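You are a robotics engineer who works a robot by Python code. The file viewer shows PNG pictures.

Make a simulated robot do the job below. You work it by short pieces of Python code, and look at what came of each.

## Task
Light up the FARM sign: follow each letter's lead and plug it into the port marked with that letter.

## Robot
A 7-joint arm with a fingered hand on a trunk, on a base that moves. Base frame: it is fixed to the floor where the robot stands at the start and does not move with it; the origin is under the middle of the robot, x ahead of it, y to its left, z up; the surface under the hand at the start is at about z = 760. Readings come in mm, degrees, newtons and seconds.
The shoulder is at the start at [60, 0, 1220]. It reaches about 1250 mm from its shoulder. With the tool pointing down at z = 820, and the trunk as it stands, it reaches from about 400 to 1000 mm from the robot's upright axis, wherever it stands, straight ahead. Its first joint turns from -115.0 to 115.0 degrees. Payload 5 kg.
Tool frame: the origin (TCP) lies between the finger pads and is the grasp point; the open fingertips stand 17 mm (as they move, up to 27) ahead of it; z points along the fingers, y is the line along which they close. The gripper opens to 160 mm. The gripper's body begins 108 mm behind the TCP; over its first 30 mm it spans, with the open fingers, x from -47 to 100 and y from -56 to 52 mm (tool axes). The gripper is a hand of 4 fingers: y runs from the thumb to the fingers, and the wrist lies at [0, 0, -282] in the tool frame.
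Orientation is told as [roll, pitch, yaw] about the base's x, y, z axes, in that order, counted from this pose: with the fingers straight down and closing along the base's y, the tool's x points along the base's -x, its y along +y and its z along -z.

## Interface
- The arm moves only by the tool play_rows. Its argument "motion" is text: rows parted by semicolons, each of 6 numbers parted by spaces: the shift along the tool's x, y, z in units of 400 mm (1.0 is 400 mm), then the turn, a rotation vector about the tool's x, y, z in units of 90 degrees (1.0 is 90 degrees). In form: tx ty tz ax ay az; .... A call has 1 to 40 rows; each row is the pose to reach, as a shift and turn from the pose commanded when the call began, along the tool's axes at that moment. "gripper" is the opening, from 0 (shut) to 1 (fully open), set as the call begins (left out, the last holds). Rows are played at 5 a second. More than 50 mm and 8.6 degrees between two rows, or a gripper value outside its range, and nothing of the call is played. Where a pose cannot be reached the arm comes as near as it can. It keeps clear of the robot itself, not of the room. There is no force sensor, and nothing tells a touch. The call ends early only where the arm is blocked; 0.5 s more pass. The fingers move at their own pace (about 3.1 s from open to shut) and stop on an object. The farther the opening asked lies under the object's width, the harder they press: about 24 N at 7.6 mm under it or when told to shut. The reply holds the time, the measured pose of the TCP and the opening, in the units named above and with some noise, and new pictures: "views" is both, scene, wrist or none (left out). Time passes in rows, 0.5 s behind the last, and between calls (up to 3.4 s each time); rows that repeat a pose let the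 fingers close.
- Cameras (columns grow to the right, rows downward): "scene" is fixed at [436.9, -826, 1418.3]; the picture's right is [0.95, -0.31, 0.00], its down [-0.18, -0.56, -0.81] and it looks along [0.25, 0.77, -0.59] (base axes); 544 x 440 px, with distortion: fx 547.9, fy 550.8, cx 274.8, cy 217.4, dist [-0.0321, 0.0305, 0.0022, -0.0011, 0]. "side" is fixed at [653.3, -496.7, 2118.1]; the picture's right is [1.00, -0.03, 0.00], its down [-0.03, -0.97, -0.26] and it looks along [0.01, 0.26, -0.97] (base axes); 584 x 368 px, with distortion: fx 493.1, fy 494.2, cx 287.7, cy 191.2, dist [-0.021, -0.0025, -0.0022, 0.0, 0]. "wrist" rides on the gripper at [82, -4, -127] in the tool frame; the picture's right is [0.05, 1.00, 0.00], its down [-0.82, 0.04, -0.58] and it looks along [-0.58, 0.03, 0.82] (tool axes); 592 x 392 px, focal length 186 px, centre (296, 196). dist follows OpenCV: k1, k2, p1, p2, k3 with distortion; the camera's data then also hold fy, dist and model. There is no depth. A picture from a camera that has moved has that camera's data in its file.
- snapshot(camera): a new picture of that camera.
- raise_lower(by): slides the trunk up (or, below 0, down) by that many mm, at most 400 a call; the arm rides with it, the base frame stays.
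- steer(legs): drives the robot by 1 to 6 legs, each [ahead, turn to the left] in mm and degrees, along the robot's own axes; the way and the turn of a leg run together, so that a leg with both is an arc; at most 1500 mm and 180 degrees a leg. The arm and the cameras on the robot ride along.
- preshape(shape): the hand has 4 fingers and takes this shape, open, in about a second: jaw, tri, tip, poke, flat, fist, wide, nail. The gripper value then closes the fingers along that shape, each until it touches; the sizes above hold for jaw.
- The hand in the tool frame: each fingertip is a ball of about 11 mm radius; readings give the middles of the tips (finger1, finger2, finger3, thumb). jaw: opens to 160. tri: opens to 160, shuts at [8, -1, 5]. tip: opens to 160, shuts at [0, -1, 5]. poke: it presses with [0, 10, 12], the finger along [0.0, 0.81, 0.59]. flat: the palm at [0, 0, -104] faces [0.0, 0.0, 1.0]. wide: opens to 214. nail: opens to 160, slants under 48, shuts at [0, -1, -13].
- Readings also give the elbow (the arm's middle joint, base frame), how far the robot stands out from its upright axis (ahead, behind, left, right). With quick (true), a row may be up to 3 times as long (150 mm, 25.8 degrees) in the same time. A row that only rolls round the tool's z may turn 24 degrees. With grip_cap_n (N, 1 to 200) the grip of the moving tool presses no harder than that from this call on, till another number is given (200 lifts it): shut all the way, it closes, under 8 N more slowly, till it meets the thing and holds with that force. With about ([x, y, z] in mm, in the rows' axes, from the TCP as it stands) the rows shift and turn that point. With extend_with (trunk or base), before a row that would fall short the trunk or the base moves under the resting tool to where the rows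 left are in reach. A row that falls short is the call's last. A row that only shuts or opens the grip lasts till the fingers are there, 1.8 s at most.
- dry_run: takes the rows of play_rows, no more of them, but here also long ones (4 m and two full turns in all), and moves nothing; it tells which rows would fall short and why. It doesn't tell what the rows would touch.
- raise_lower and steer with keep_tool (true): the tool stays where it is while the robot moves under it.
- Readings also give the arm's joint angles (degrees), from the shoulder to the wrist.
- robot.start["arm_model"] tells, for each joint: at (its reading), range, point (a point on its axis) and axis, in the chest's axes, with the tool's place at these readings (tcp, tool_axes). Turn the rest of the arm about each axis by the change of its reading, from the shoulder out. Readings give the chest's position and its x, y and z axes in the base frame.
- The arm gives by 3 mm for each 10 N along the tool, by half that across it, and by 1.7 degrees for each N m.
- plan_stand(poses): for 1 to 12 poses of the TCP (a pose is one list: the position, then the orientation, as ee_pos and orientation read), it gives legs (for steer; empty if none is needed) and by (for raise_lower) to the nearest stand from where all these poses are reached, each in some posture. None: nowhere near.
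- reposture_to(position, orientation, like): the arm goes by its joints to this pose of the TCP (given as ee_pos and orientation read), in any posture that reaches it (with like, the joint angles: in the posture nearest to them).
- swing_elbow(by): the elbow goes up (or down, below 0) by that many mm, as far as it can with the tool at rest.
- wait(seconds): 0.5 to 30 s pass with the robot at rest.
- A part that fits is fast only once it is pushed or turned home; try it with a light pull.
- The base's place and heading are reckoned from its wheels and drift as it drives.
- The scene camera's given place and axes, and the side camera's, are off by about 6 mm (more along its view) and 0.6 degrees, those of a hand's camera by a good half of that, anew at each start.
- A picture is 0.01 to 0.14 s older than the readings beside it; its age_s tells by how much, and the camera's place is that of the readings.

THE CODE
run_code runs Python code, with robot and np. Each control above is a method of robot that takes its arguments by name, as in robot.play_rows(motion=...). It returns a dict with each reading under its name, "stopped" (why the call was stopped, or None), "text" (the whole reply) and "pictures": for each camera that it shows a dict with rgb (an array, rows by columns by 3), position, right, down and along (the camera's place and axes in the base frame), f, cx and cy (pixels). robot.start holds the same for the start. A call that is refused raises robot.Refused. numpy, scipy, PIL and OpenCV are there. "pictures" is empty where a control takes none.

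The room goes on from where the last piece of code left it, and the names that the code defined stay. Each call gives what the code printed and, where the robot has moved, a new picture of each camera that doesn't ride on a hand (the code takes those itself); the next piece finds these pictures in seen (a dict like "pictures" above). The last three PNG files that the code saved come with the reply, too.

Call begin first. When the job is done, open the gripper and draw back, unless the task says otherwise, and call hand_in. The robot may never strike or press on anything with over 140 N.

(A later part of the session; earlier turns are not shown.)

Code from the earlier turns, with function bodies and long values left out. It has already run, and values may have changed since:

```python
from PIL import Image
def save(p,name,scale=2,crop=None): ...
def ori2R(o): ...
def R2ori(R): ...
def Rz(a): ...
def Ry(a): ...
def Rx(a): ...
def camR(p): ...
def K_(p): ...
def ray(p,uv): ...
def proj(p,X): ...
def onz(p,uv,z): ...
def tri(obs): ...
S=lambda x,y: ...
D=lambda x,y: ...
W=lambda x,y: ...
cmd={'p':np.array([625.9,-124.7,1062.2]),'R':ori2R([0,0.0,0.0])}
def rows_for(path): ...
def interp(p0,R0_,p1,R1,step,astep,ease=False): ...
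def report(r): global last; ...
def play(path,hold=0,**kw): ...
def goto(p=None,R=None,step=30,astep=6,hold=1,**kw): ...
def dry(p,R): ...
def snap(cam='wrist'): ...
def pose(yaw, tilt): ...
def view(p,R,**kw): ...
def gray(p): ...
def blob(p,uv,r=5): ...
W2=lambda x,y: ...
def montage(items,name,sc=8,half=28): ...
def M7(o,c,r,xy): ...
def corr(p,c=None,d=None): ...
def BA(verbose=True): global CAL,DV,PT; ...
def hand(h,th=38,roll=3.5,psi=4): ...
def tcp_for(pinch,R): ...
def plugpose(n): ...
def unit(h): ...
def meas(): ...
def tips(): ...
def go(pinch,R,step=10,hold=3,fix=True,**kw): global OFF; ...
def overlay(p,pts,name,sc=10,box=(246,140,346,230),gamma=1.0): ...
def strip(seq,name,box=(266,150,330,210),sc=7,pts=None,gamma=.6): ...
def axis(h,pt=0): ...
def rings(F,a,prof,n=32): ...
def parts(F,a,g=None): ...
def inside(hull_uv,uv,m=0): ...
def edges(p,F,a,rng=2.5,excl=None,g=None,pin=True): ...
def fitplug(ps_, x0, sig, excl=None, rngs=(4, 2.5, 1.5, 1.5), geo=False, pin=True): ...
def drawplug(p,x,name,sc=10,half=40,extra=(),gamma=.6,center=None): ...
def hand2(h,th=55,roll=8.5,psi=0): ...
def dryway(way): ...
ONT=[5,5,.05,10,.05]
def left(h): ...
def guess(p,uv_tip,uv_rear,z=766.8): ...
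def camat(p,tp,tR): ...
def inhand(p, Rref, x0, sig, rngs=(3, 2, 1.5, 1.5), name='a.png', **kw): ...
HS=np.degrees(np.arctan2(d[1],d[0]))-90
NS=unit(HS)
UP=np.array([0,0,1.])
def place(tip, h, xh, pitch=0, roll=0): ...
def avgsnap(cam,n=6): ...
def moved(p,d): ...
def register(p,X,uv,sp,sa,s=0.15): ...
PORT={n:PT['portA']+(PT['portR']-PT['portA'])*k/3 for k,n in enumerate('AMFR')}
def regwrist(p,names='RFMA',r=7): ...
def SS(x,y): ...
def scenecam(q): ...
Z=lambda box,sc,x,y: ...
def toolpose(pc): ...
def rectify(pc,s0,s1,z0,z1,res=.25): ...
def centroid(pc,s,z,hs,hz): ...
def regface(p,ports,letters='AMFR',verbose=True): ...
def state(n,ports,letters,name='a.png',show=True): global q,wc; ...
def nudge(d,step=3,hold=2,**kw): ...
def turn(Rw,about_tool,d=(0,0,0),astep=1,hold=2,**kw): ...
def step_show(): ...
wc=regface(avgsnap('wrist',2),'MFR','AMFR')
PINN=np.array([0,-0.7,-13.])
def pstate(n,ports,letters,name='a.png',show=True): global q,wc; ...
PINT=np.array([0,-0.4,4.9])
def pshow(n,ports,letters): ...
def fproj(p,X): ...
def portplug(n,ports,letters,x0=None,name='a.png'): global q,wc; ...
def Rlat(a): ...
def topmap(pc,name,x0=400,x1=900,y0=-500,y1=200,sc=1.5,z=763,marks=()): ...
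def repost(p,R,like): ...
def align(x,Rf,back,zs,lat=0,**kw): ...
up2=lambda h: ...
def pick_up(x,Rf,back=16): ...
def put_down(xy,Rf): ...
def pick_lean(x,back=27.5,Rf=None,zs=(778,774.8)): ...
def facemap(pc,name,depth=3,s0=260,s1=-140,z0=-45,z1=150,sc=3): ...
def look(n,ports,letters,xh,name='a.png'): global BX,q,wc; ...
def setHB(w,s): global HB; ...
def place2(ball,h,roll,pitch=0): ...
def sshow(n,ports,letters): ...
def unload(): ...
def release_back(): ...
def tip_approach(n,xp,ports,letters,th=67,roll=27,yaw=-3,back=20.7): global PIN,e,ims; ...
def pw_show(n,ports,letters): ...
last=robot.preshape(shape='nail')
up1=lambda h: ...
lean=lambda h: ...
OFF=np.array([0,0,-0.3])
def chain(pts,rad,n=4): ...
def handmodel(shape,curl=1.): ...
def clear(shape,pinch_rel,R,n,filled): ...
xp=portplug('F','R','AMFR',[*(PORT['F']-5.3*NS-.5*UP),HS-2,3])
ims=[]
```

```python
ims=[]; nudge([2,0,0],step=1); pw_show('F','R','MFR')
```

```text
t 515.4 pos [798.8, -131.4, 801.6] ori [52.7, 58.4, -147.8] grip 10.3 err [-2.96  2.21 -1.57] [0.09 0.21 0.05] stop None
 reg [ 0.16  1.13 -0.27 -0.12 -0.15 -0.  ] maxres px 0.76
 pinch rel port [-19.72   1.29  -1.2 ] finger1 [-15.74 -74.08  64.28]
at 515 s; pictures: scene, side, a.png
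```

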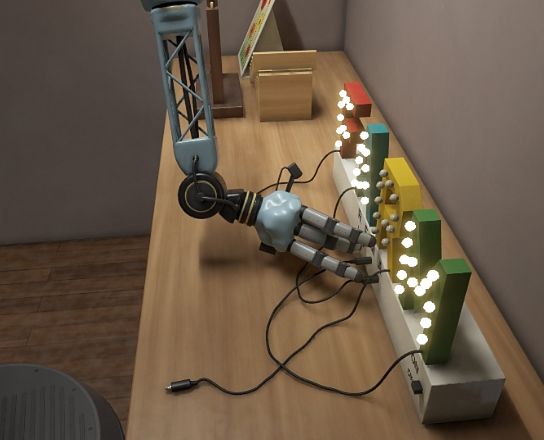

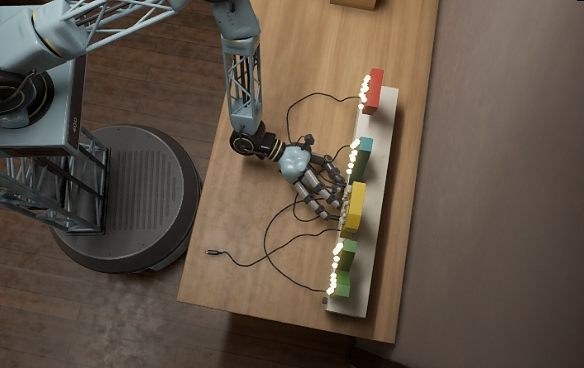

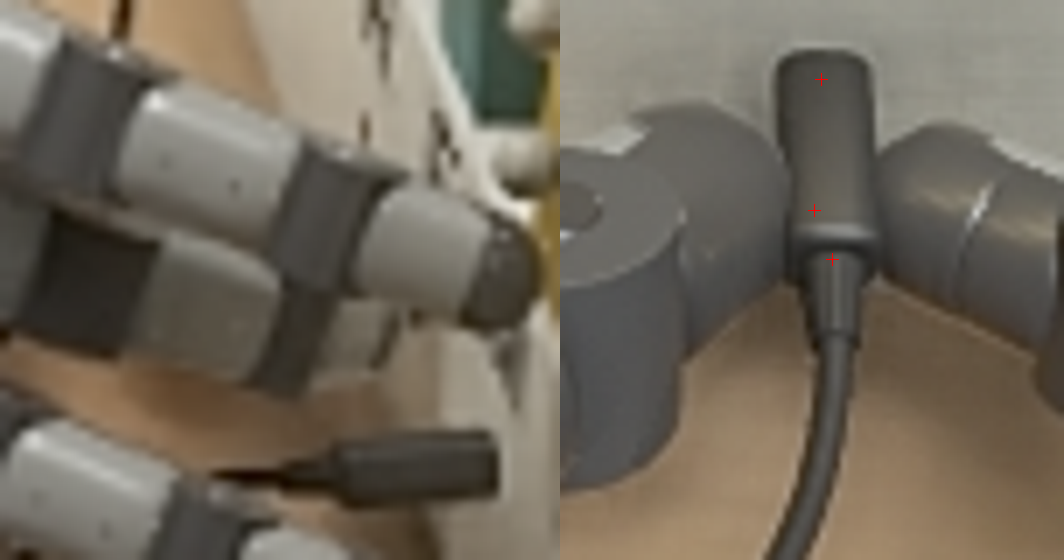

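```python
ims=[]; nudge([1.2,0,0],step=1); pw_show('F','R','MFR')
nudge([-7.0,0,0],step=2); pw_show('F','R','MFR')
```

```text
t 516.3 pos [799.1, -131.4, 801.8] ori [52.5, 58.4, -147.9] grip 10.3 err [-3.83  2.46 -1.37] [0.18 0.27 0.12] stop None
 reg [ 0.2   1.15 -0.24 -0.11 -0.16 -0.01] maxres px 0.73
 pinch rel port [-19.28   1.3   -1.04] finger1 [-15.27 -74.08  64.43]
t 517.6 pos [798.3, -131.1, 803.2] ori [52.8, 58.6, -147.8] grip 10.5 err [2.21 1.3  0.03] [ 0.15  0.02 -0.03] stop None
 reg [-0.46  1.51  0.18  0.08 -0.09 -0.1 ] maxres px 0.68
 pinch rel port [-20.06   1.17  -0.66] finger1 [-16.27 -74.3   64.73]
at 518 s; pictures: scene, side, a.png
```

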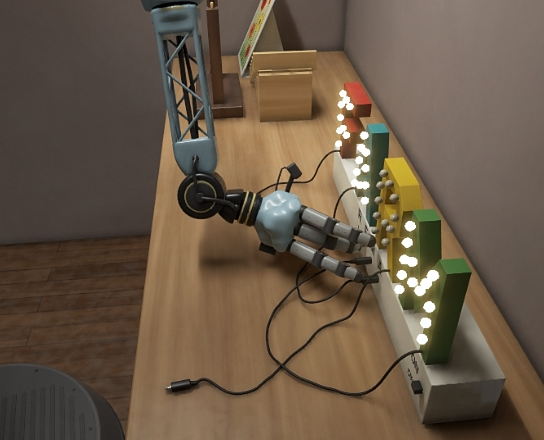

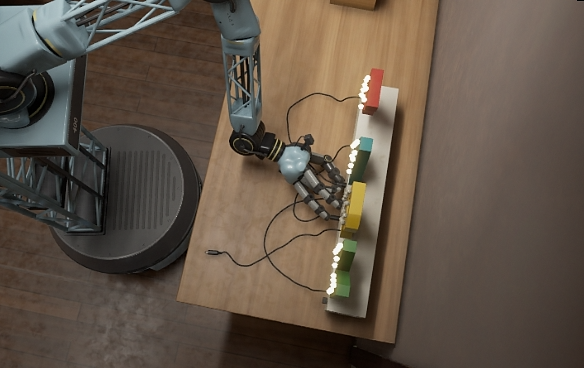

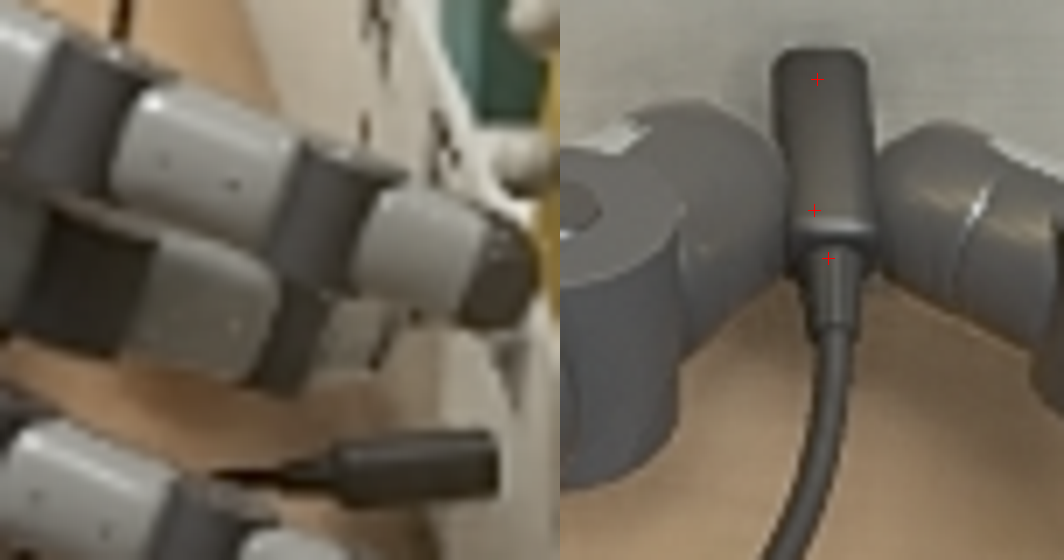

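```python
nudge([1.7,0,0]); release_back()
xp=portplug('F','R','AMFR',[*PORT['F'],HS,0])
```

```text
t 518.3 pos [798.5, -131.0, 802.8] ori [52.9, 58.5, -147.8] grip 10.5 err [ 0.75  1.75 -0.37] [ 0.05  0.07 -0.12] stop None
t 520.7 pos [798.3, -131.0, 803.0] ori [52.8, 58.6, -147.7] grip 18.1 err [ 0.55  1.75 -0.17] [0.15 0.02 0.07] stop None
t 522.2 pos [788.9, -125.4, 830.7] ori [53.0, 58.5, -147.8] grip 18.1 err [ 0.1   1.35 -0.47] [ 0.01  0.05 -0.2 ] stop None
t 524.0 pos [735.4, -114.9, 855.8] ori [52.9, 58.6, -147.7] grip 18.1 err [ 0.38  0.36 -0.37] [ 0.11 -0.01 -0.02] stop None
 reg [-0.12  0.82  0.32  0.19 -0.09  0.07] maxres px 0.44
fit [ 823.52 -138.8   801.86  -12.94   -0.13] n [36, 29] rms px 0.273758132204528
 front [ 0.93 -0.1   0.11] rear [-25.86   0.31   0.17] ball [ 7.73 -0.2   0.09] yaw -0.8793845063179422 pitch -0.12994417124915228
at 524 s; pictures: scene, side, a.png
```

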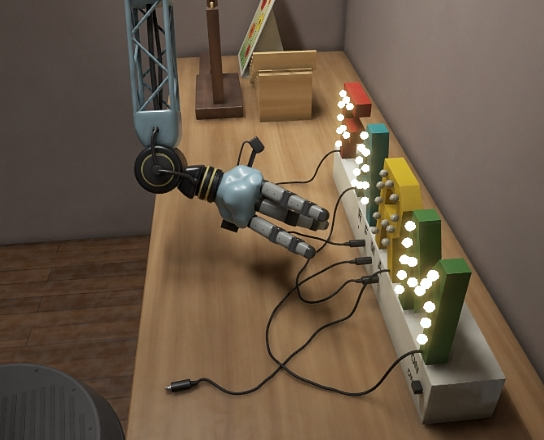

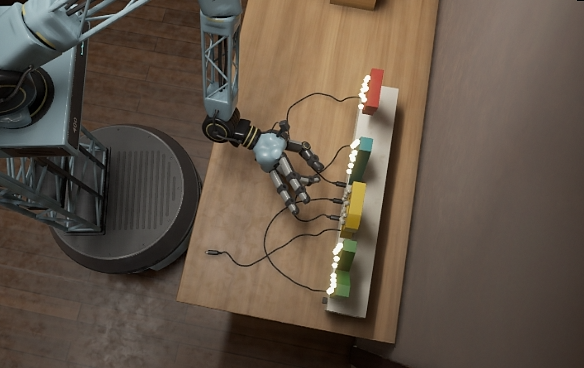

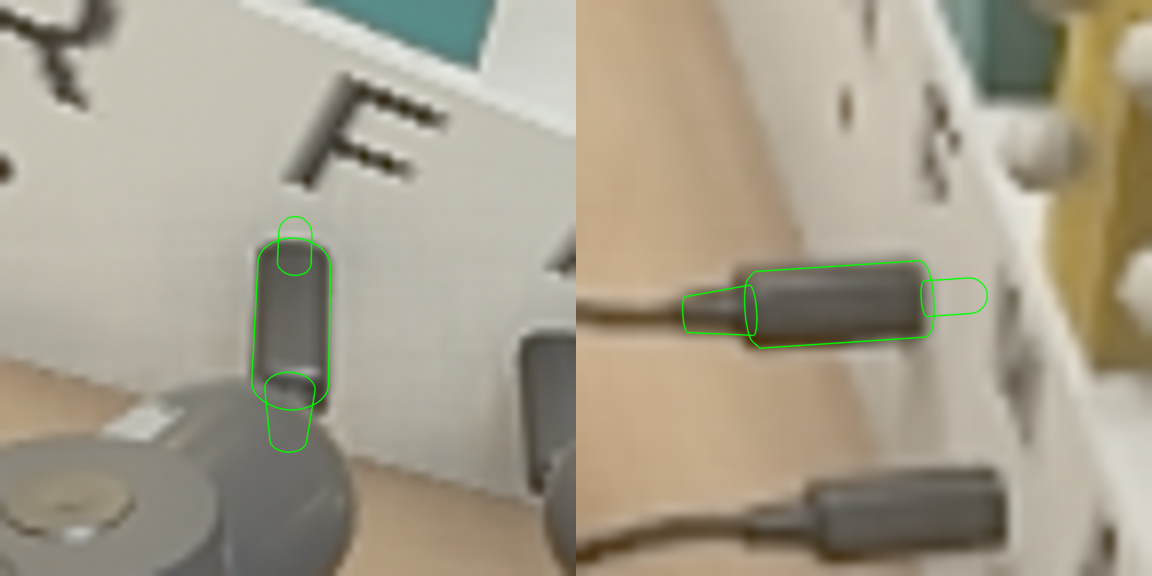

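```python
goto([700,-115,930],cmd['R'],step=20,hold=0)
goto([640,-150,970],pose(-192,-25),gripper=0.9,hold=12)
print(last['joint angles'])
topmap(corr(snap()),'a.png')
```

```text
t 525.5 pos [698.6, -115.5, 930.3] ori [52.8, 58.5, -147.8] grip 18.1 err [-1.4 -0.5  0.3] [ 0.1   0.1  -0.03] stop None
t 529.9 pos [639.0, -149.6, 970.0] ori [0.0, 25.1, 168.2] grip 143.9 err [-1.   0.4  0. ] [-0.02 -0.1   0.2 ] stop None
[12.4, 28.2, -3.0, 130.9, -31.8, -4.9, 119.3]
at 530 s; pictures: scene, side, a.png
```

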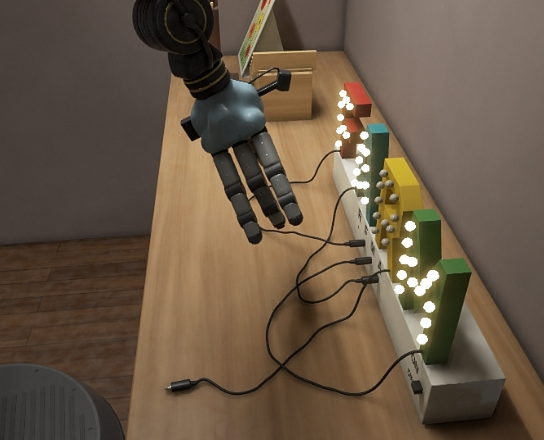

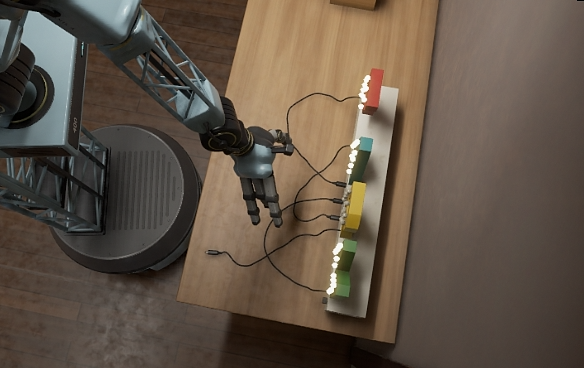

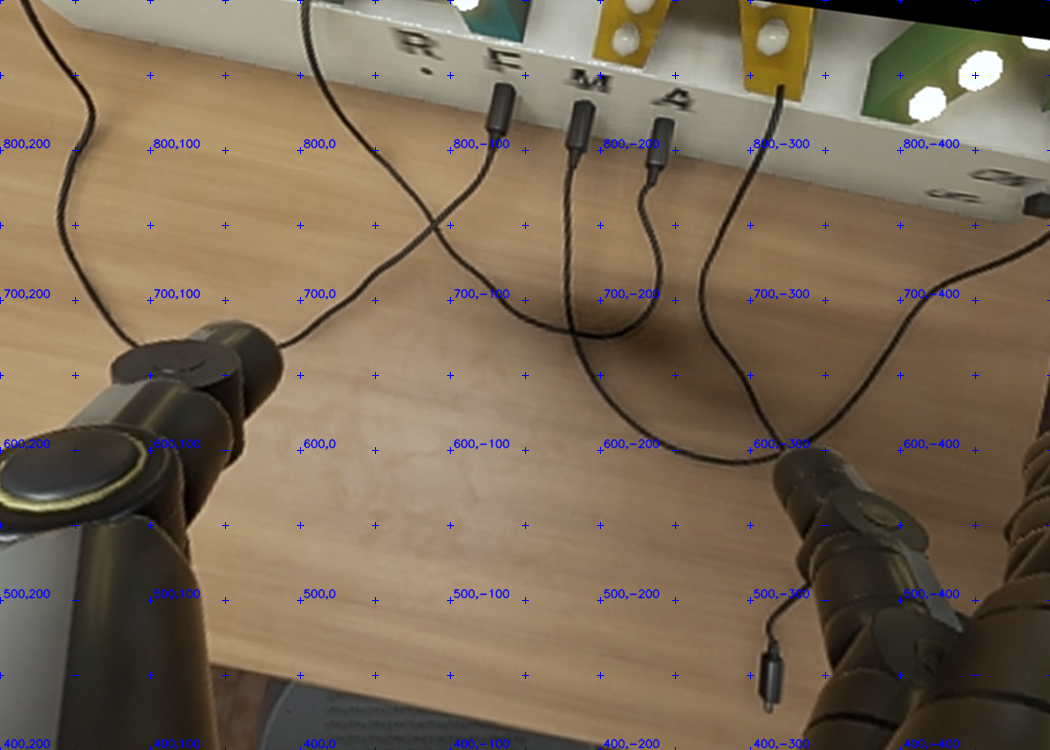

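```python
last=robot.preshape(shape='nail'); PIN=PINN
f,h=plugpose('R'); print(f,h,OFF)
way=[([560,-230,950],pose(-100,0)),(tcp_for(np.array([453,-309,900.]),up2(h)),up2(h)),(tcp_for(np.array([453,-309,772.]),up2(h)),up2(h)),
     (tcp_for(np.array([470,-270,830.]),up2(-230)),up2(-230)),(tcp_for(np.array([540,-180,830.]),up2(-290)),up2(-290)),(tcp_for(np.array([635,-110,775.]),up2(-380)),up2(-380))]
if dryway(way):
    goto(*way[0],gripper=0.14,grip_cap_n=200,hold=0); goto(*way[1],hold=3); print(last['joint angles'])
    x=np.array([*f[:2],766.8,h,0]); x=align(x,up2,16,(830,790),gripper=0.14,hold=6); print(x)
```

```text
[ 436.82 -310.7   765.86] -186.00078893187685 [ 0.   0.  -0.3]
every row is in reach
fingertips at the last pose, as now bent (base frame): [[620.0, -238.0, 777.0], [604.0, -195.0, 756.0], [563.0, -217.0, 777.0], [666.0, -23.0, 758.0]]
t 534.5 pos [560.8, -229.5, 949.0] ori [-0.2, 0.1, -99.8] grip 22.4 err [ 0.8  0.5 -1. ] [0.13 0.18 0.2 ] stop None
t 538.4 pos [452.2, -307.3, 886.6] ori [0.3, 0.0, -6.0] grip 22.4 err [-0.87  1.   -0.4 ] [ 0.3  -0.03  0.  ] stop None
[85.5, 55.9, 57.7, 127.5, -75.7, 46.2, -57.9]
t 540.7 pos [452.6, -311.7, 818.2] ori [0.3, 0.0, -6.0] grip 22.4 err [-0.21 -0.02  0.9 ] [ 0.3  -0.03  0.  ] stop None
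  pinch err [-0.21 -0.02  1.2 ] OFF [ 0.   0.  -0.3]
fit [ 437.43 -309.42  766.8  -185.14   -0.  ] n [52] rms px 0.16184262659666152
t 542.0 pos [451.5, -311.7, 778.1] ori [0.2, 0.2, -5.2] grip 22.4 err [-1.92 -1.54  0.8 ] [ 0.22  0.18 -0.06] stop None
  pinch err [-1.92 -1.54  1.1 ] OFF [ 0.   0.  -0.3]
fit [ 437.27 -309.16  766.8  -187.07   -0.  ] n [36] rms px 0.1348413971770946
[[ 432.37 -188.    790.23]
 [ 453.55 -289.63  789.38]
 [ 493.09 -189.62  793.33]
 [ 449.29 -335.44  791.62]]
[ 437.27 -309.16  766.8  -187.07   -0.  ]
at 542 s; pictures: scene, side, a.png
```

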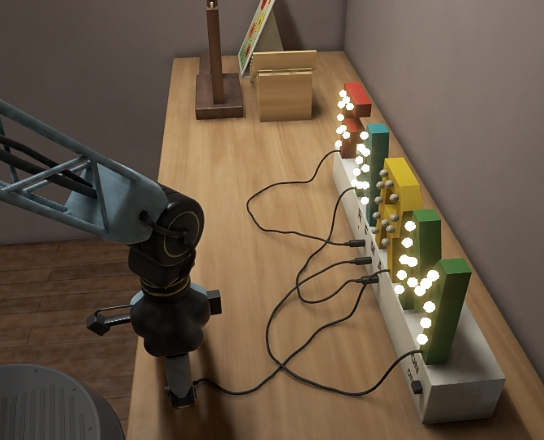

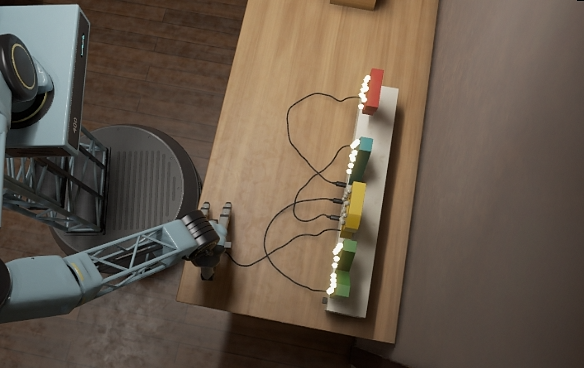

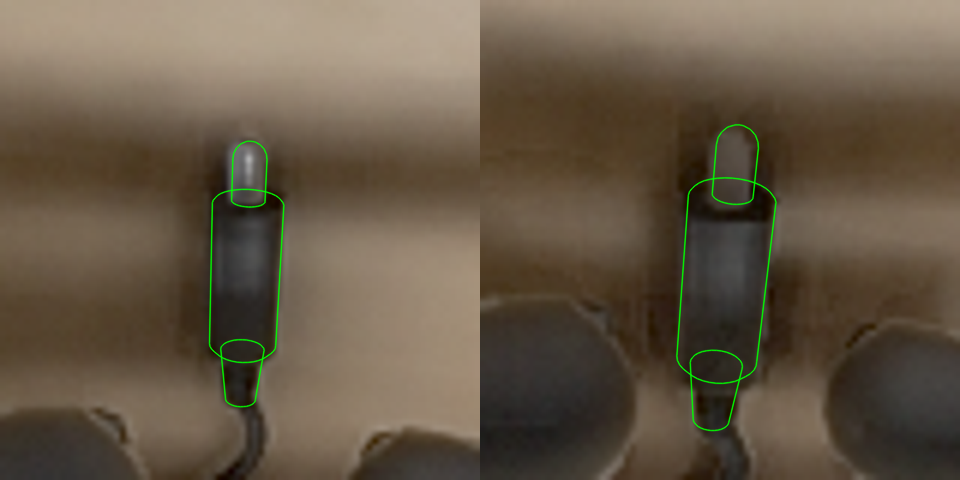

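```python
x=np.array([437.4,-309.5,766.8,-185,0]); OFF=np.array([-1.2,-1.2,0.6])
pin=pick_up(x,up2); print(last['joint angles'])
```

```text
t 543.1 pos [454.0, -307.4, 762.7] ori [0.1, 0.2, -5.2] grip 22.4 err [-0.6  1.6 -0.7] [ 0.12  0.19 -0.2 ] stop None
  pinch err [ 0.6  2.8 -1.3] OFF [-1.2 -1.2  0.6]
[774.62 773.94 777.71 776.26]
t 543.8 pos [454.2, -308.8, 758.5] ori [0.1, 0.2, -5.2] grip 22.5 err [-0.4  0.2 -0.2] [ 0.12  0.19 -0.2 ] stop None
  pinch err [ 0.8  1.4 -0.8] OFF [-1.2 -1.2  0.6]
[770.42 769.74 773.51 772.06]
t 545.8 pos [454.0, -307.0, 761.4] ori [1.2, -0.2, -5.2] grip 6.0 err [-0.6  2.   2.7] [ 1.18 -0.31 -0.2 ] stop None
t 547.4 pos [453.3, -309.3, 776.0] ori [0.0, -0.1, -5.2] grip 5.9 err [-1.3 -0.3 -0.4] [-0.01 -0.1  -0.2 ] stop None
  pinch err [-0.1  0.9 -1. ] OFF [-1.2 -1.2  0.6]
t 548.7 pos [454.2, -308.9, 791.6] ori [0.0, -0.1, -5.2] grip 5.9 err [-0.4  0.1  0.2] [-0.01 -0.1  -0.2 ] stop None
  pinch err [ 0.8  1.3 -0.4] OFF [-1.2 -1.2  0.6]
[[30.1, 94.9, 4.4], [0.1, 12.1, -12.1], [-29.8, 99.8, 3.6], [0.3, -17.6, -14.4]]
[80.2, 64.3, 48.8, 125.0, -88.9, 42.7, -50.3]
at 549 s; pictures: scene, side, t.png
```

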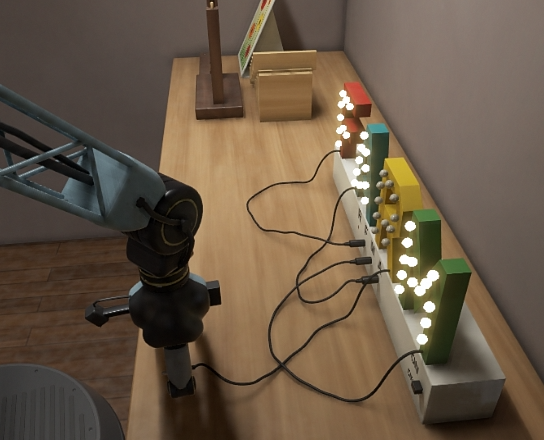

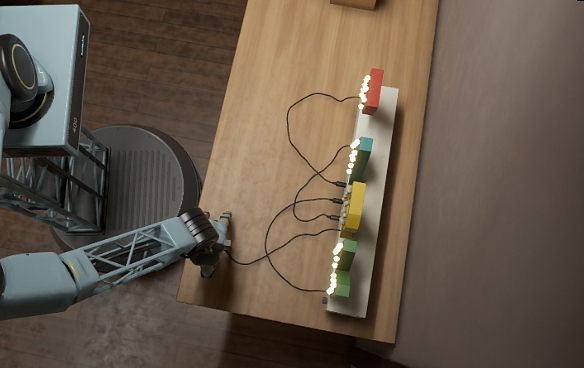

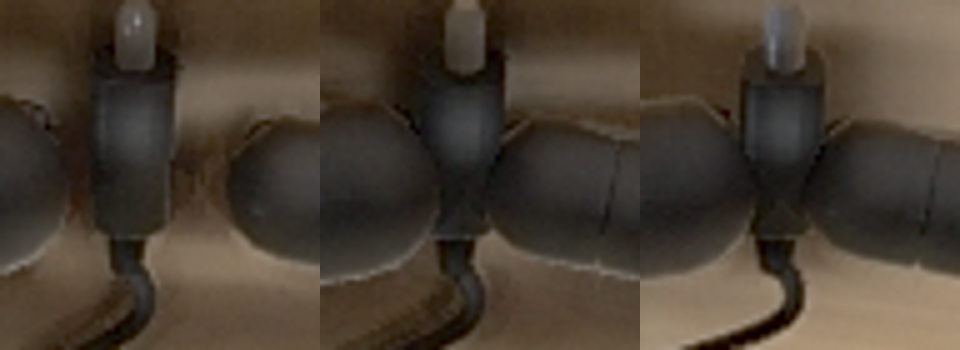

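```python
OFF=np.array([0,0,0.3])
go([462,-300,820],up2(-195),step=12,hold=0,fix=False)
go([500,-255,825],up2(-235),step=12,hold=0,fix=False)
go([550,-195,825],up2(-285),step=12,hold=2,fix=False)
print(last['joint angles']); save(snap(),'b.png',2)
```

```text
t 549.6 pos [463.2, -299.2, 807.8] ori [-0.1, -0.1, -14.8] grip 5.9 err [1.02 0.12 1.1 ] [-0.12 -0.07  0.2 ] stop None
  pinch err [1.02 0.12 0.8 ] OFF [0.  0.  0.3]
t 551.4 pos [500.4, -253.0, 811.3] ori [-0.1, 0.1, -54.7] grip 5.9 err [-0.17  1.6  -0.4 ] [0.02 0.14 0.3 ] stop None
  pinch err [-0.17  1.6  -0.7 ] OFF [0.  0.  0.3]
t 553.8 pos [551.7, -195.0, 811.1] ori [-0.1, -0.1, -105.0] grip 5.7 err [ 1.02  0.18 -0.6 ] [-0.07  0.12 -0.  ] stop None
  pinch err [ 1.02  0.18 -0.9 ] OFF [0.  0.  0.3]
[63.6, 62.9, 50.6, 121.9, -82.7, 43.9, 60.3]
at 554 s; pictures: scene, side, b.png
```

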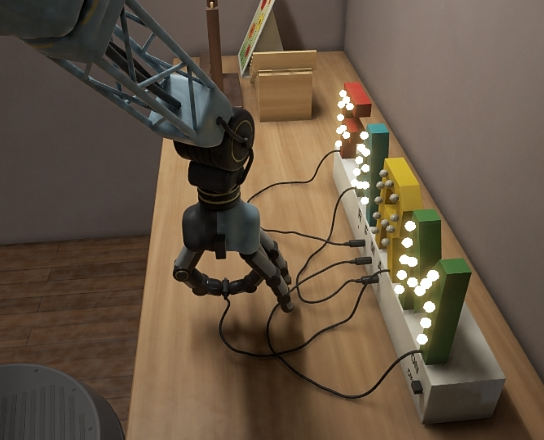

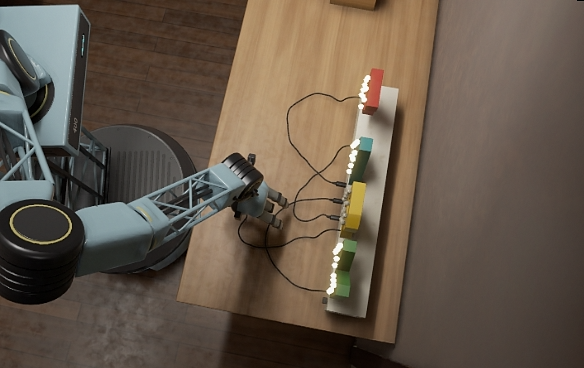

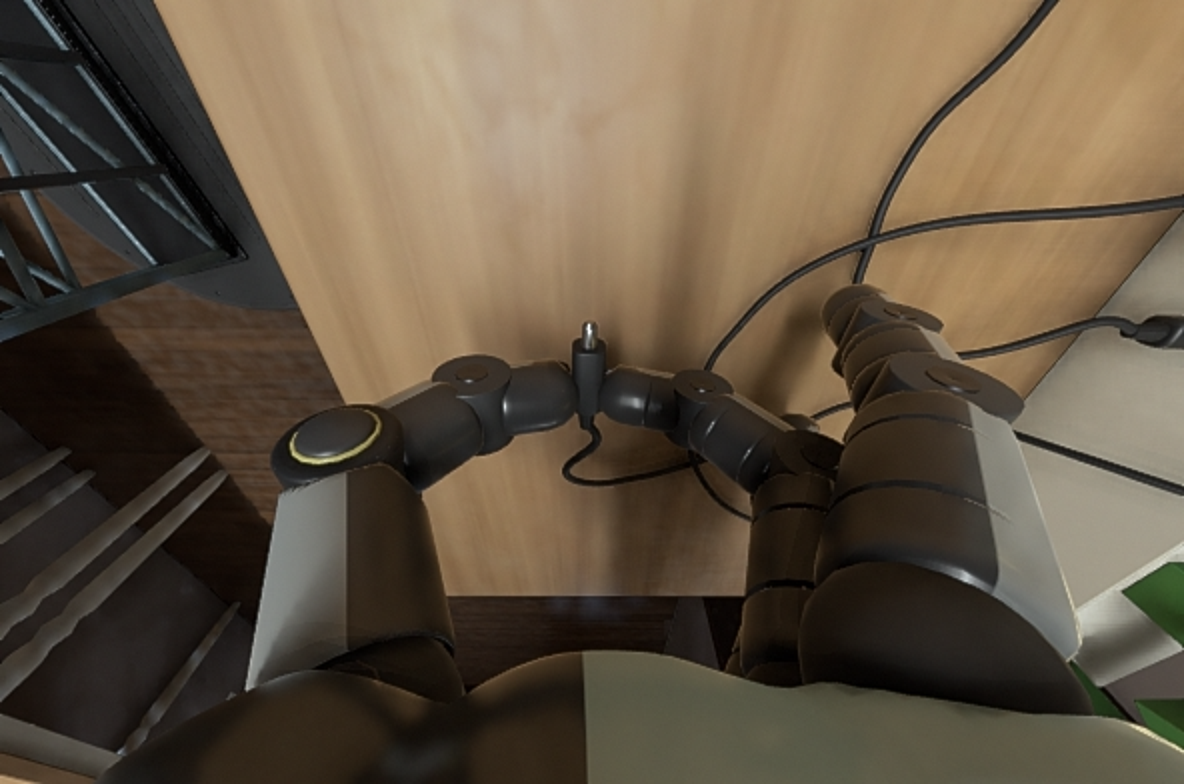

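```python
print([j['range'] for j in robot.start['arm_model']['joints']] if 'joints' in robot.start['arm_model'] else robot.start['arm_model'])
W=[([590,-140,820],up2(-325)),([630,-105,815],up2(-372)),([635,-105,776],hand2(-372,0,7))]
if dryway([(tcp_for(np.array(p,float),R),R) for p,R in W]):
    go(*W[0],step=12,hold=0,fix=False); go(*W[1],step=12,hold=2,fix=False)
    print(last['joint angles']); save(snap(),'b.png',2)
```

```text
{'at': [29.15, 24.94, 20.3, 114.5, -12.43, 42.61, -91.4], 'range': [[-112.0, 112.0], [-18.0, 155.0], [-147.0, 147.0], [2.0, 147.0], [-164.0, 164.0], [-115.0, 115.0], [-172.0, 172.0]], 'point': [[59.9, 0.0, -99.9], [59.9, 0.0, 0.1], [115.1, -30.8, 135.9], [283.1, -107.3, 435.7], [413.7, -119.8, 355.7], [625.9, -124.8, 125.1], [625.9, -124.7, 55.1]], 'axis': [[0.0001, 0.0, -1.0], [0.4871, 0.8734, 0.0], [0.3682, -0.2054, 0.9068], [0.1821, 0.9723, 0.1463], [0.677, -0.016, -0.7358], [0.0243, 0.9997, 0.0006], [0.0002, 0.0006, -1.0]], 'slides': [False, False, False, False, False, False, False], 'tcp': [625.9, -124.6, -156.6], 'tool_axes': [[-1.0, 0.0, -0.0002], [0.0, 1.0, 0.0006], [0.0002, 0.0006, -1.0]]}
every row is in reach
fingertips at the last pose, as now bent (base frame): [[644.0, -206.0, 771.0], [632.0, -117.0, 777.0], [585.0, -193.0, 770.0], [638.0, -89.0, 775.0]]
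t 555.6 pos [591.2, -140.3, 808.2] ori [0.1, -0.1, -145.0] grip 5.7 err [0.8  0.27 1.5 ] [-0.14  0.02  0.  ] stop None
  pinch err [0.8  0.27 1.2 ] OFF [0.  0.  0.3]
t 557.8 pos [630.3, -105.8, 801.8] ori [0.0, 0.0, 167.9] grip 5.7 err [ 0.45 -0.12  0.1 ] [ 0.  -0.  -0.1] stop None
  pinch err [ 0.45 -0.12 -0.2 ] OFF [0.  0.  0.3]
[47.4, 63.0, 46.3, 114.1, -75.8, 41.8, 151.4]
at 558 s; pictures: scene, side, b.png
```

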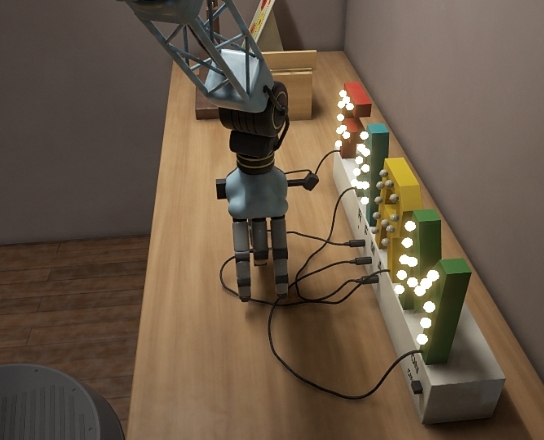

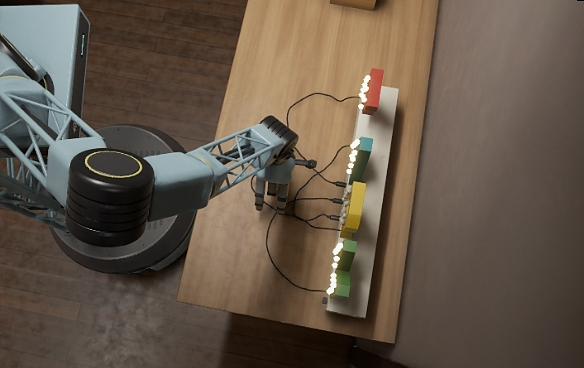

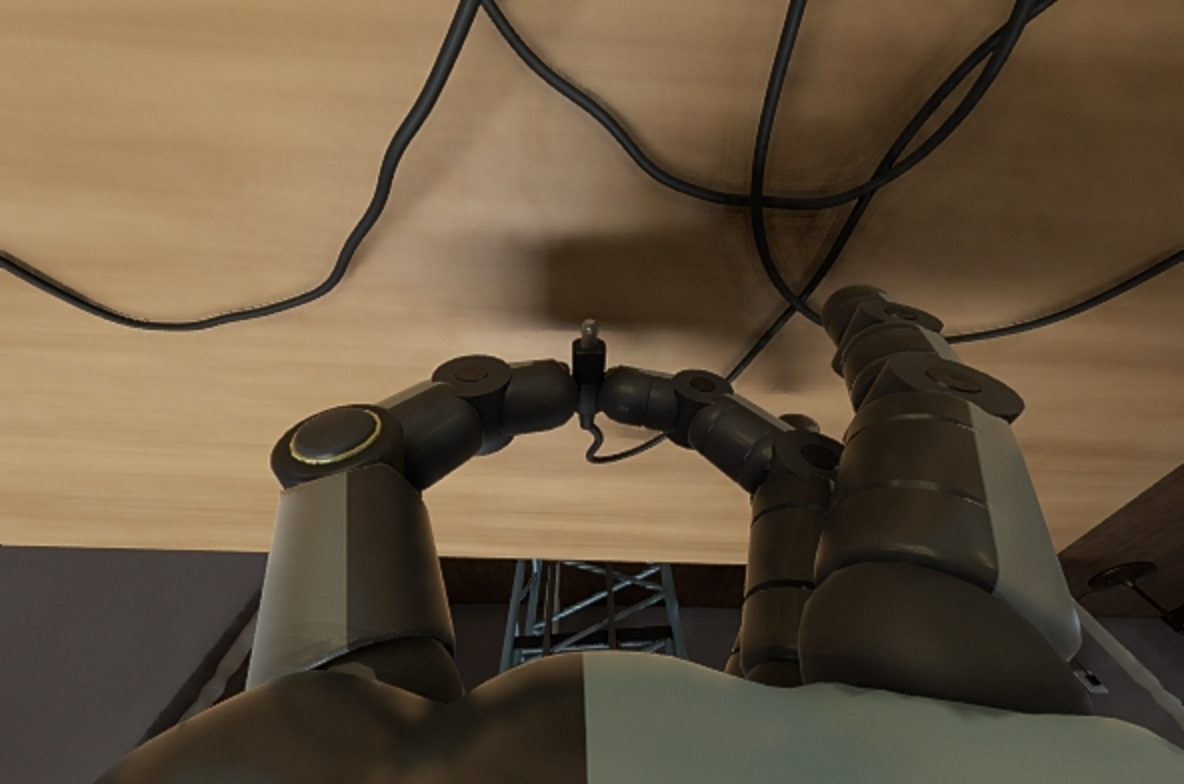

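```python
p=put_down([632,-100],hand2(-375,0,9.5))
p2=snap(); print(last['joint angles']); save(p,'a.png',2); save(p2,'b.png',2)
```

```text
t 558.7 pos [632.1, -103.5, 783.3] ori [9.5, -0.2, 164.8] grip 6.2 err [ 0.83 -0.76  1.31] [ 0.05  0.19 -0.2 ] stop None
  pinch err [ 0.83 -0.76  1.01] OFF [0.  0.  0.3]
t 560.3 pos [630.4, -102.6, 762.0] ori [9.6, 0.1, 164.9] grip 6.0 err [-0.87  0.14 -0.79] [-0.12 -0.07 -0.1 ] stop None
  pinch err [-0.87  0.14 -1.09] OFF [0.  0.  0.3]
[774.58 775.95 773.24 772.98]
t 561.9 pos [630.4, -102.5, 761.6] ori [9.5, -0.1, 164.9] grip 13.2 err [-0.87  0.24 -1.19] [ 0.03  0.1  -0.1 ] stop None
t 563.5 pos [630.4, -102.6, 762.2] ori [9.4, -0.1, 164.9] grip 31.2 err [-0.87  0.14 -0.59] [ 0.12  0.07 -0.1 ] stop None
t 565.2 pos [631.4, -103.5, 802.0] ori [9.5, -0.1, 164.9] grip 32.4 err [ 0.13 -0.76  0.01] [ 0.03  0.1  -0.1 ] stop None
  pinch err [ 0.13 -0.76 -0.29] OFF [0.  0.  0.3]
[39.9, 61.4, 42.9, 113.1, -77.5, 47.7, 160.7]
at 565 s; pictures: scene, side, a.png, b.png
```

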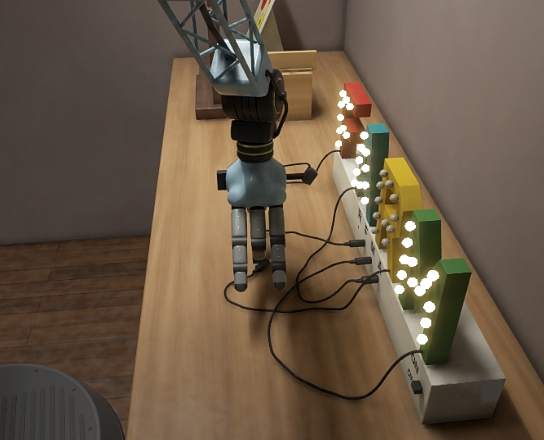

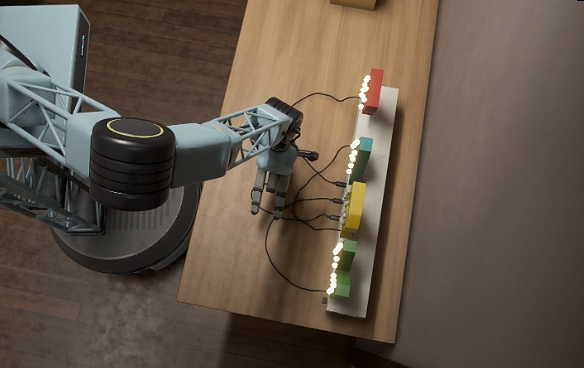

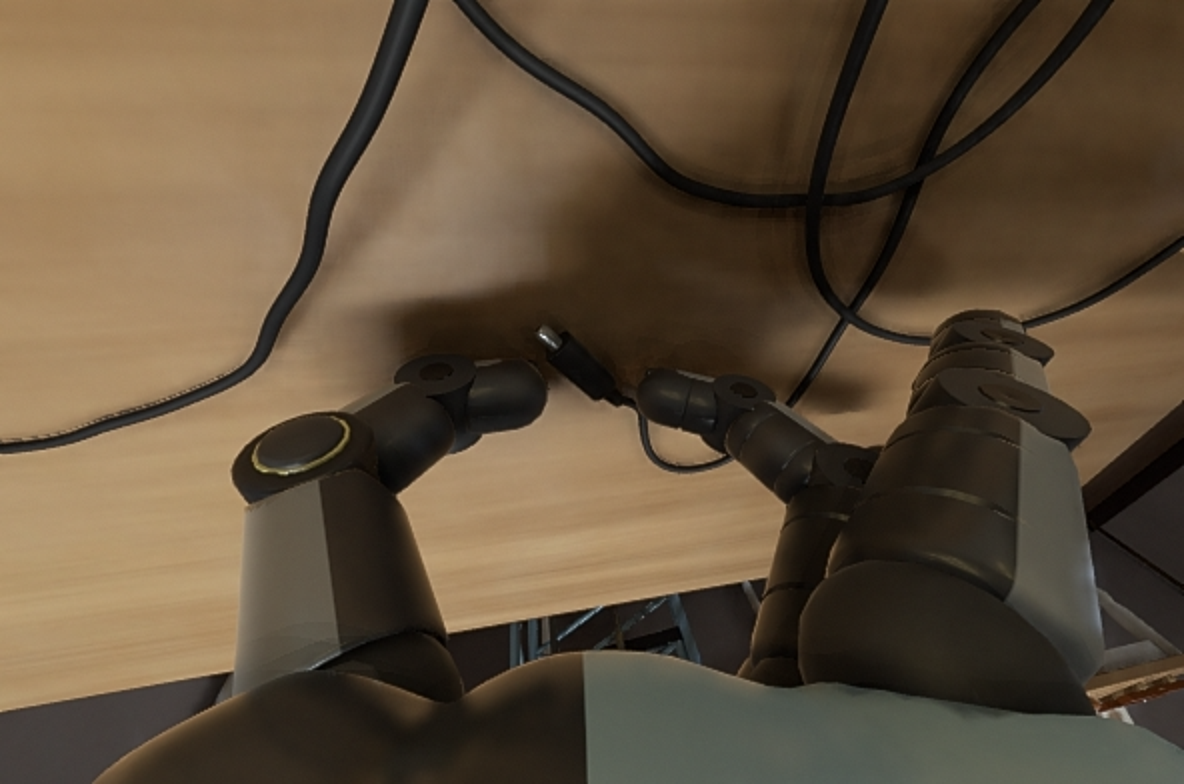

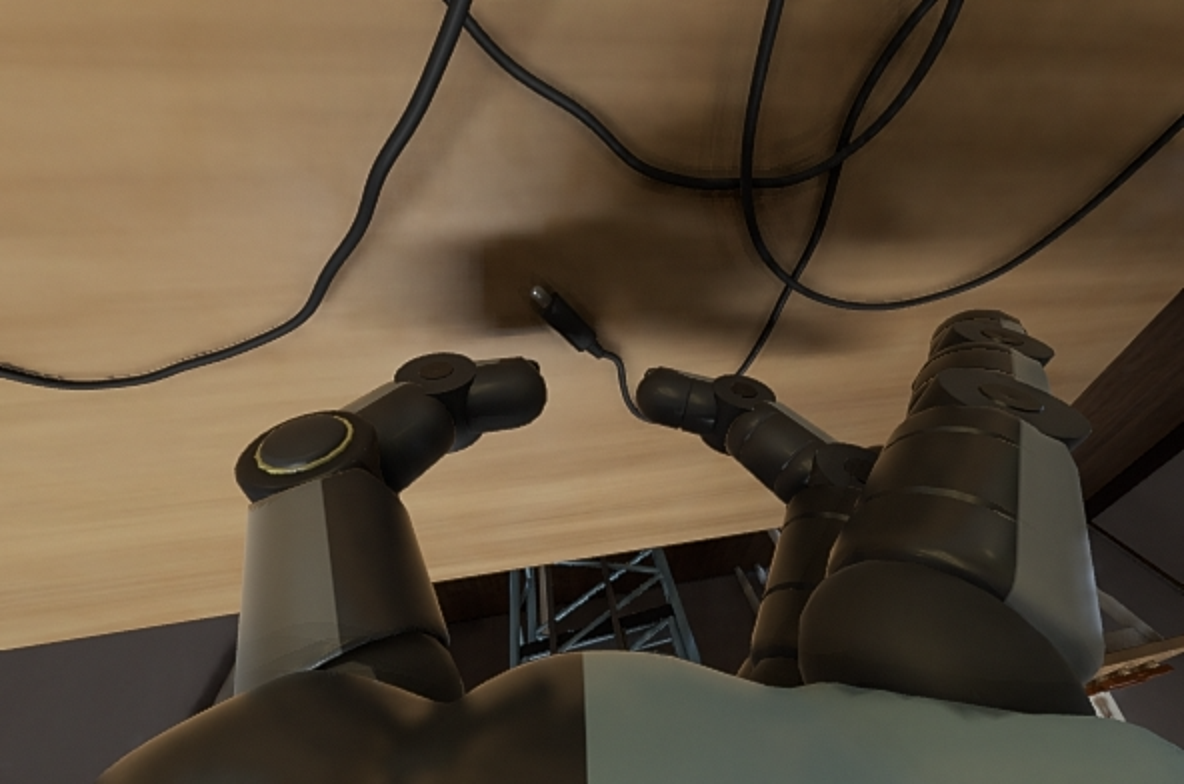

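```python
W2=lambda x,y:np.array([x/2-.25,y/2-.25])
x=guess(p2,W2(534,286),W2(590,346)); print(x)
x=fitplug([corr(p2)],x,ONT,rngs=(3,2,1.5)); drawplug(corr(p2),x,'t.png',sc=6)
lean=lambda h:hand2(h,50,8.7)
pin=x[:3]-27.5*unit(x[3]); pin[2]=774.8; R=lean(x[3])
ft=np.array([[30.1,94.9,4.4],[0.1,20,-12],[-29.8,99.8,3.6],[0.3,-24,-14]])
marks=(ft-PINN)@R.T+pin; print(marks)
goto([620,-110,900],step=20,hold=0)
goto([640,-150,970],pose(-192,-25),gripper=0.9,hold=12)
print(last['joint angles'])
topmap(corr(snap()),'a.png',marks=marks)
```

```text
[651.74 -92.74 766.8   25.81   0.  ]
fit [649.14 -92.81 766.8   28.53   0.  ] n [62] rms px 0.28081067008036037
[[ 697.96 -171.79  801.  ]
 [ 635.52 -123.6   777.37]
 [ 669.18 -200.75  756.89]
 [ 613.41  -85.86  772.14]]
t 566.7 pos [619.2, -109.5, 899.9] ori [9.5, 0.0, 165.0] grip 32.4 err [-0.8  0.5 -0.1] [ 0.  0. -0.] stop None
t 570.5 pos [640.9, -150.7, 970.7] ori [-0.2, 25.1, 168.2] grip 143.6 err [ 0.9 -0.7  0.7] [ 0.16 -0.14  0.28] stop None
[68.9, 53.7, 66.9, 130.7, -104.4, 42.6, 172.2]
at 571 s; pictures: scene, side, t.png, a.png
```

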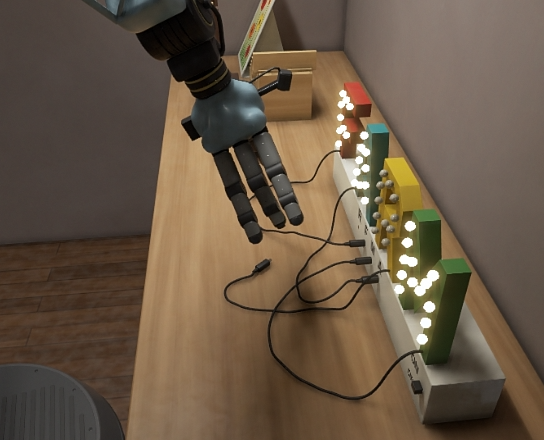

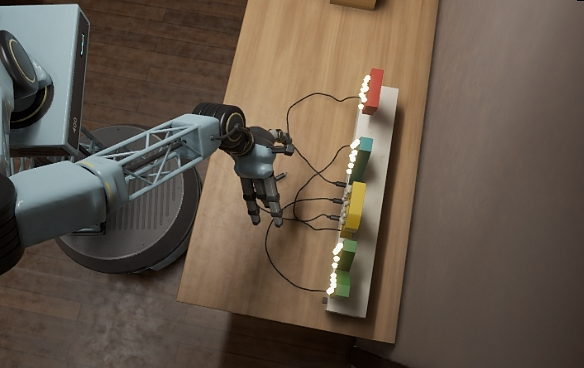

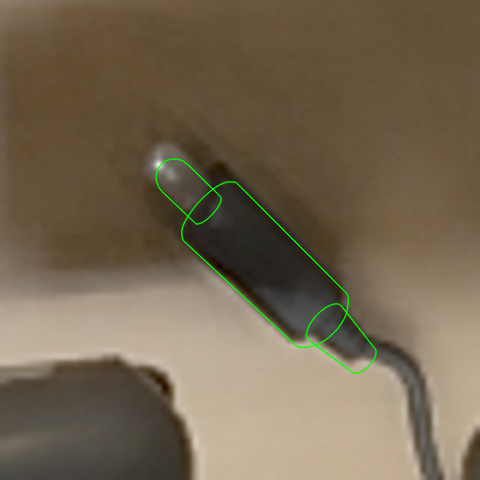

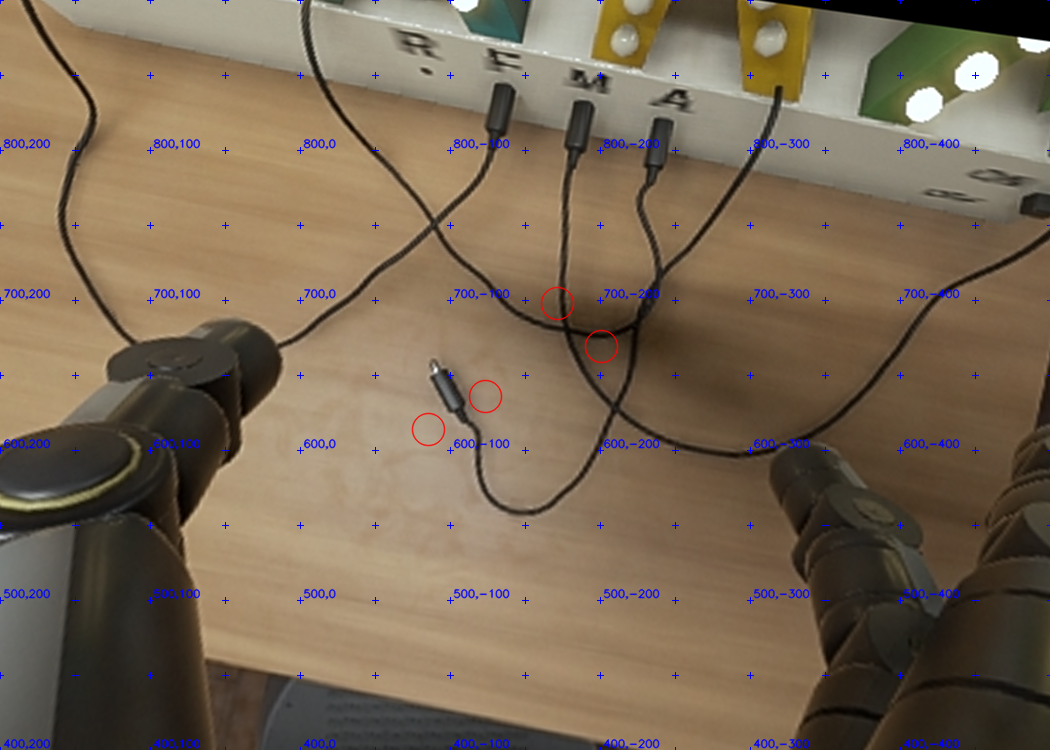

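```python
goto(gripper=0.3,hold=8)
repost([640,-150,970],pose(-192,-25),[12.4,28.2,-3.0,130.9,-31.8,-4.9,119.3])
x=np.array([650.5,-92.5,766.8,27,0]); pin=x[:3]-27.5*unit(x[3]); R=lean(x[3])
way=[(tcp_for(np.r_[pin[:2],900],R),R),(tcp_for(np.r_[pin[:2],825],R),R),(tcp_for(np.r_[pin[:2],774],R),R),(tcp_for(np.r_[pin[:2],840],R),R)]
RR=hand2(HS-4,50,26); way+=[(tcp_for(PORT['R']-70*NS+35*UP,RR),RR),(tcp_for(PORT['R']-30*NS,RR),RR)]
if dryway(way):
    goto(*way[0],step=20,hold=0); goto(*way[1],step=15,hold=3); print(last['joint angles'],last['elbow'] if 'elbow' in last else '')
    p=snap(); save(p,'b.png',2)
    x=fitplug([corr(p)],x,ONT,rngs=(4,2.5,1.5,1.5)); drawplug(corr(p),x,'a.png',sc=8)
```

```text
t 574.5 pos [640.9, -150.7, 970.7] ori [-0.2, 25.1, 168.2] grip 48.5 err [ 0.9 -0.7  0.7] [ 0.16 -0.14  0.28] stop None
t 579.4 pos [640.2, -148.7, 970.5] ori [0.0, 24.9, 168.2] grip 48.5 err [0.2 1.3 0.5] [0.02 0.1  0.2 ] stop None
[13.0, 28.3, -2.4, 130.7, -32.1, -4.5, 119.6]
every row is in reach
fingertips at the last pose, as now bent (base frame): [[792.0, -188.0, 879.0], [795.0, -116.0, 817.0], [750.0, -197.0, 837.0], [812.0, -54.0, 787.0]]
t 581.7 pos [635.0, -101.0, 891.5] ori [13.1, 49.1, -143.2] grip 48.5 err [-0.76  1.21 -0.35] [ 0.08  0.21 -0.2 ] stop None
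t 583.3 pos [635.5, -102.9, 817.1] ori [13.4, 49.5, -142.8] grip 48.5 err [-0.26 -0.69  0.25] [ 0.16 -0.23 -0.03] stop None
[16.4, 57.4, -8.9, 132.5, -41.1, -62.9, 78.1] [483.6, -131.2, 1450.5]
fit [652.62 -92.09 766.81  28.53  -0.  ] n [68] rms px 0.4102989124244188
at 583 s; pictures: scene, side, b.png, a.png
```

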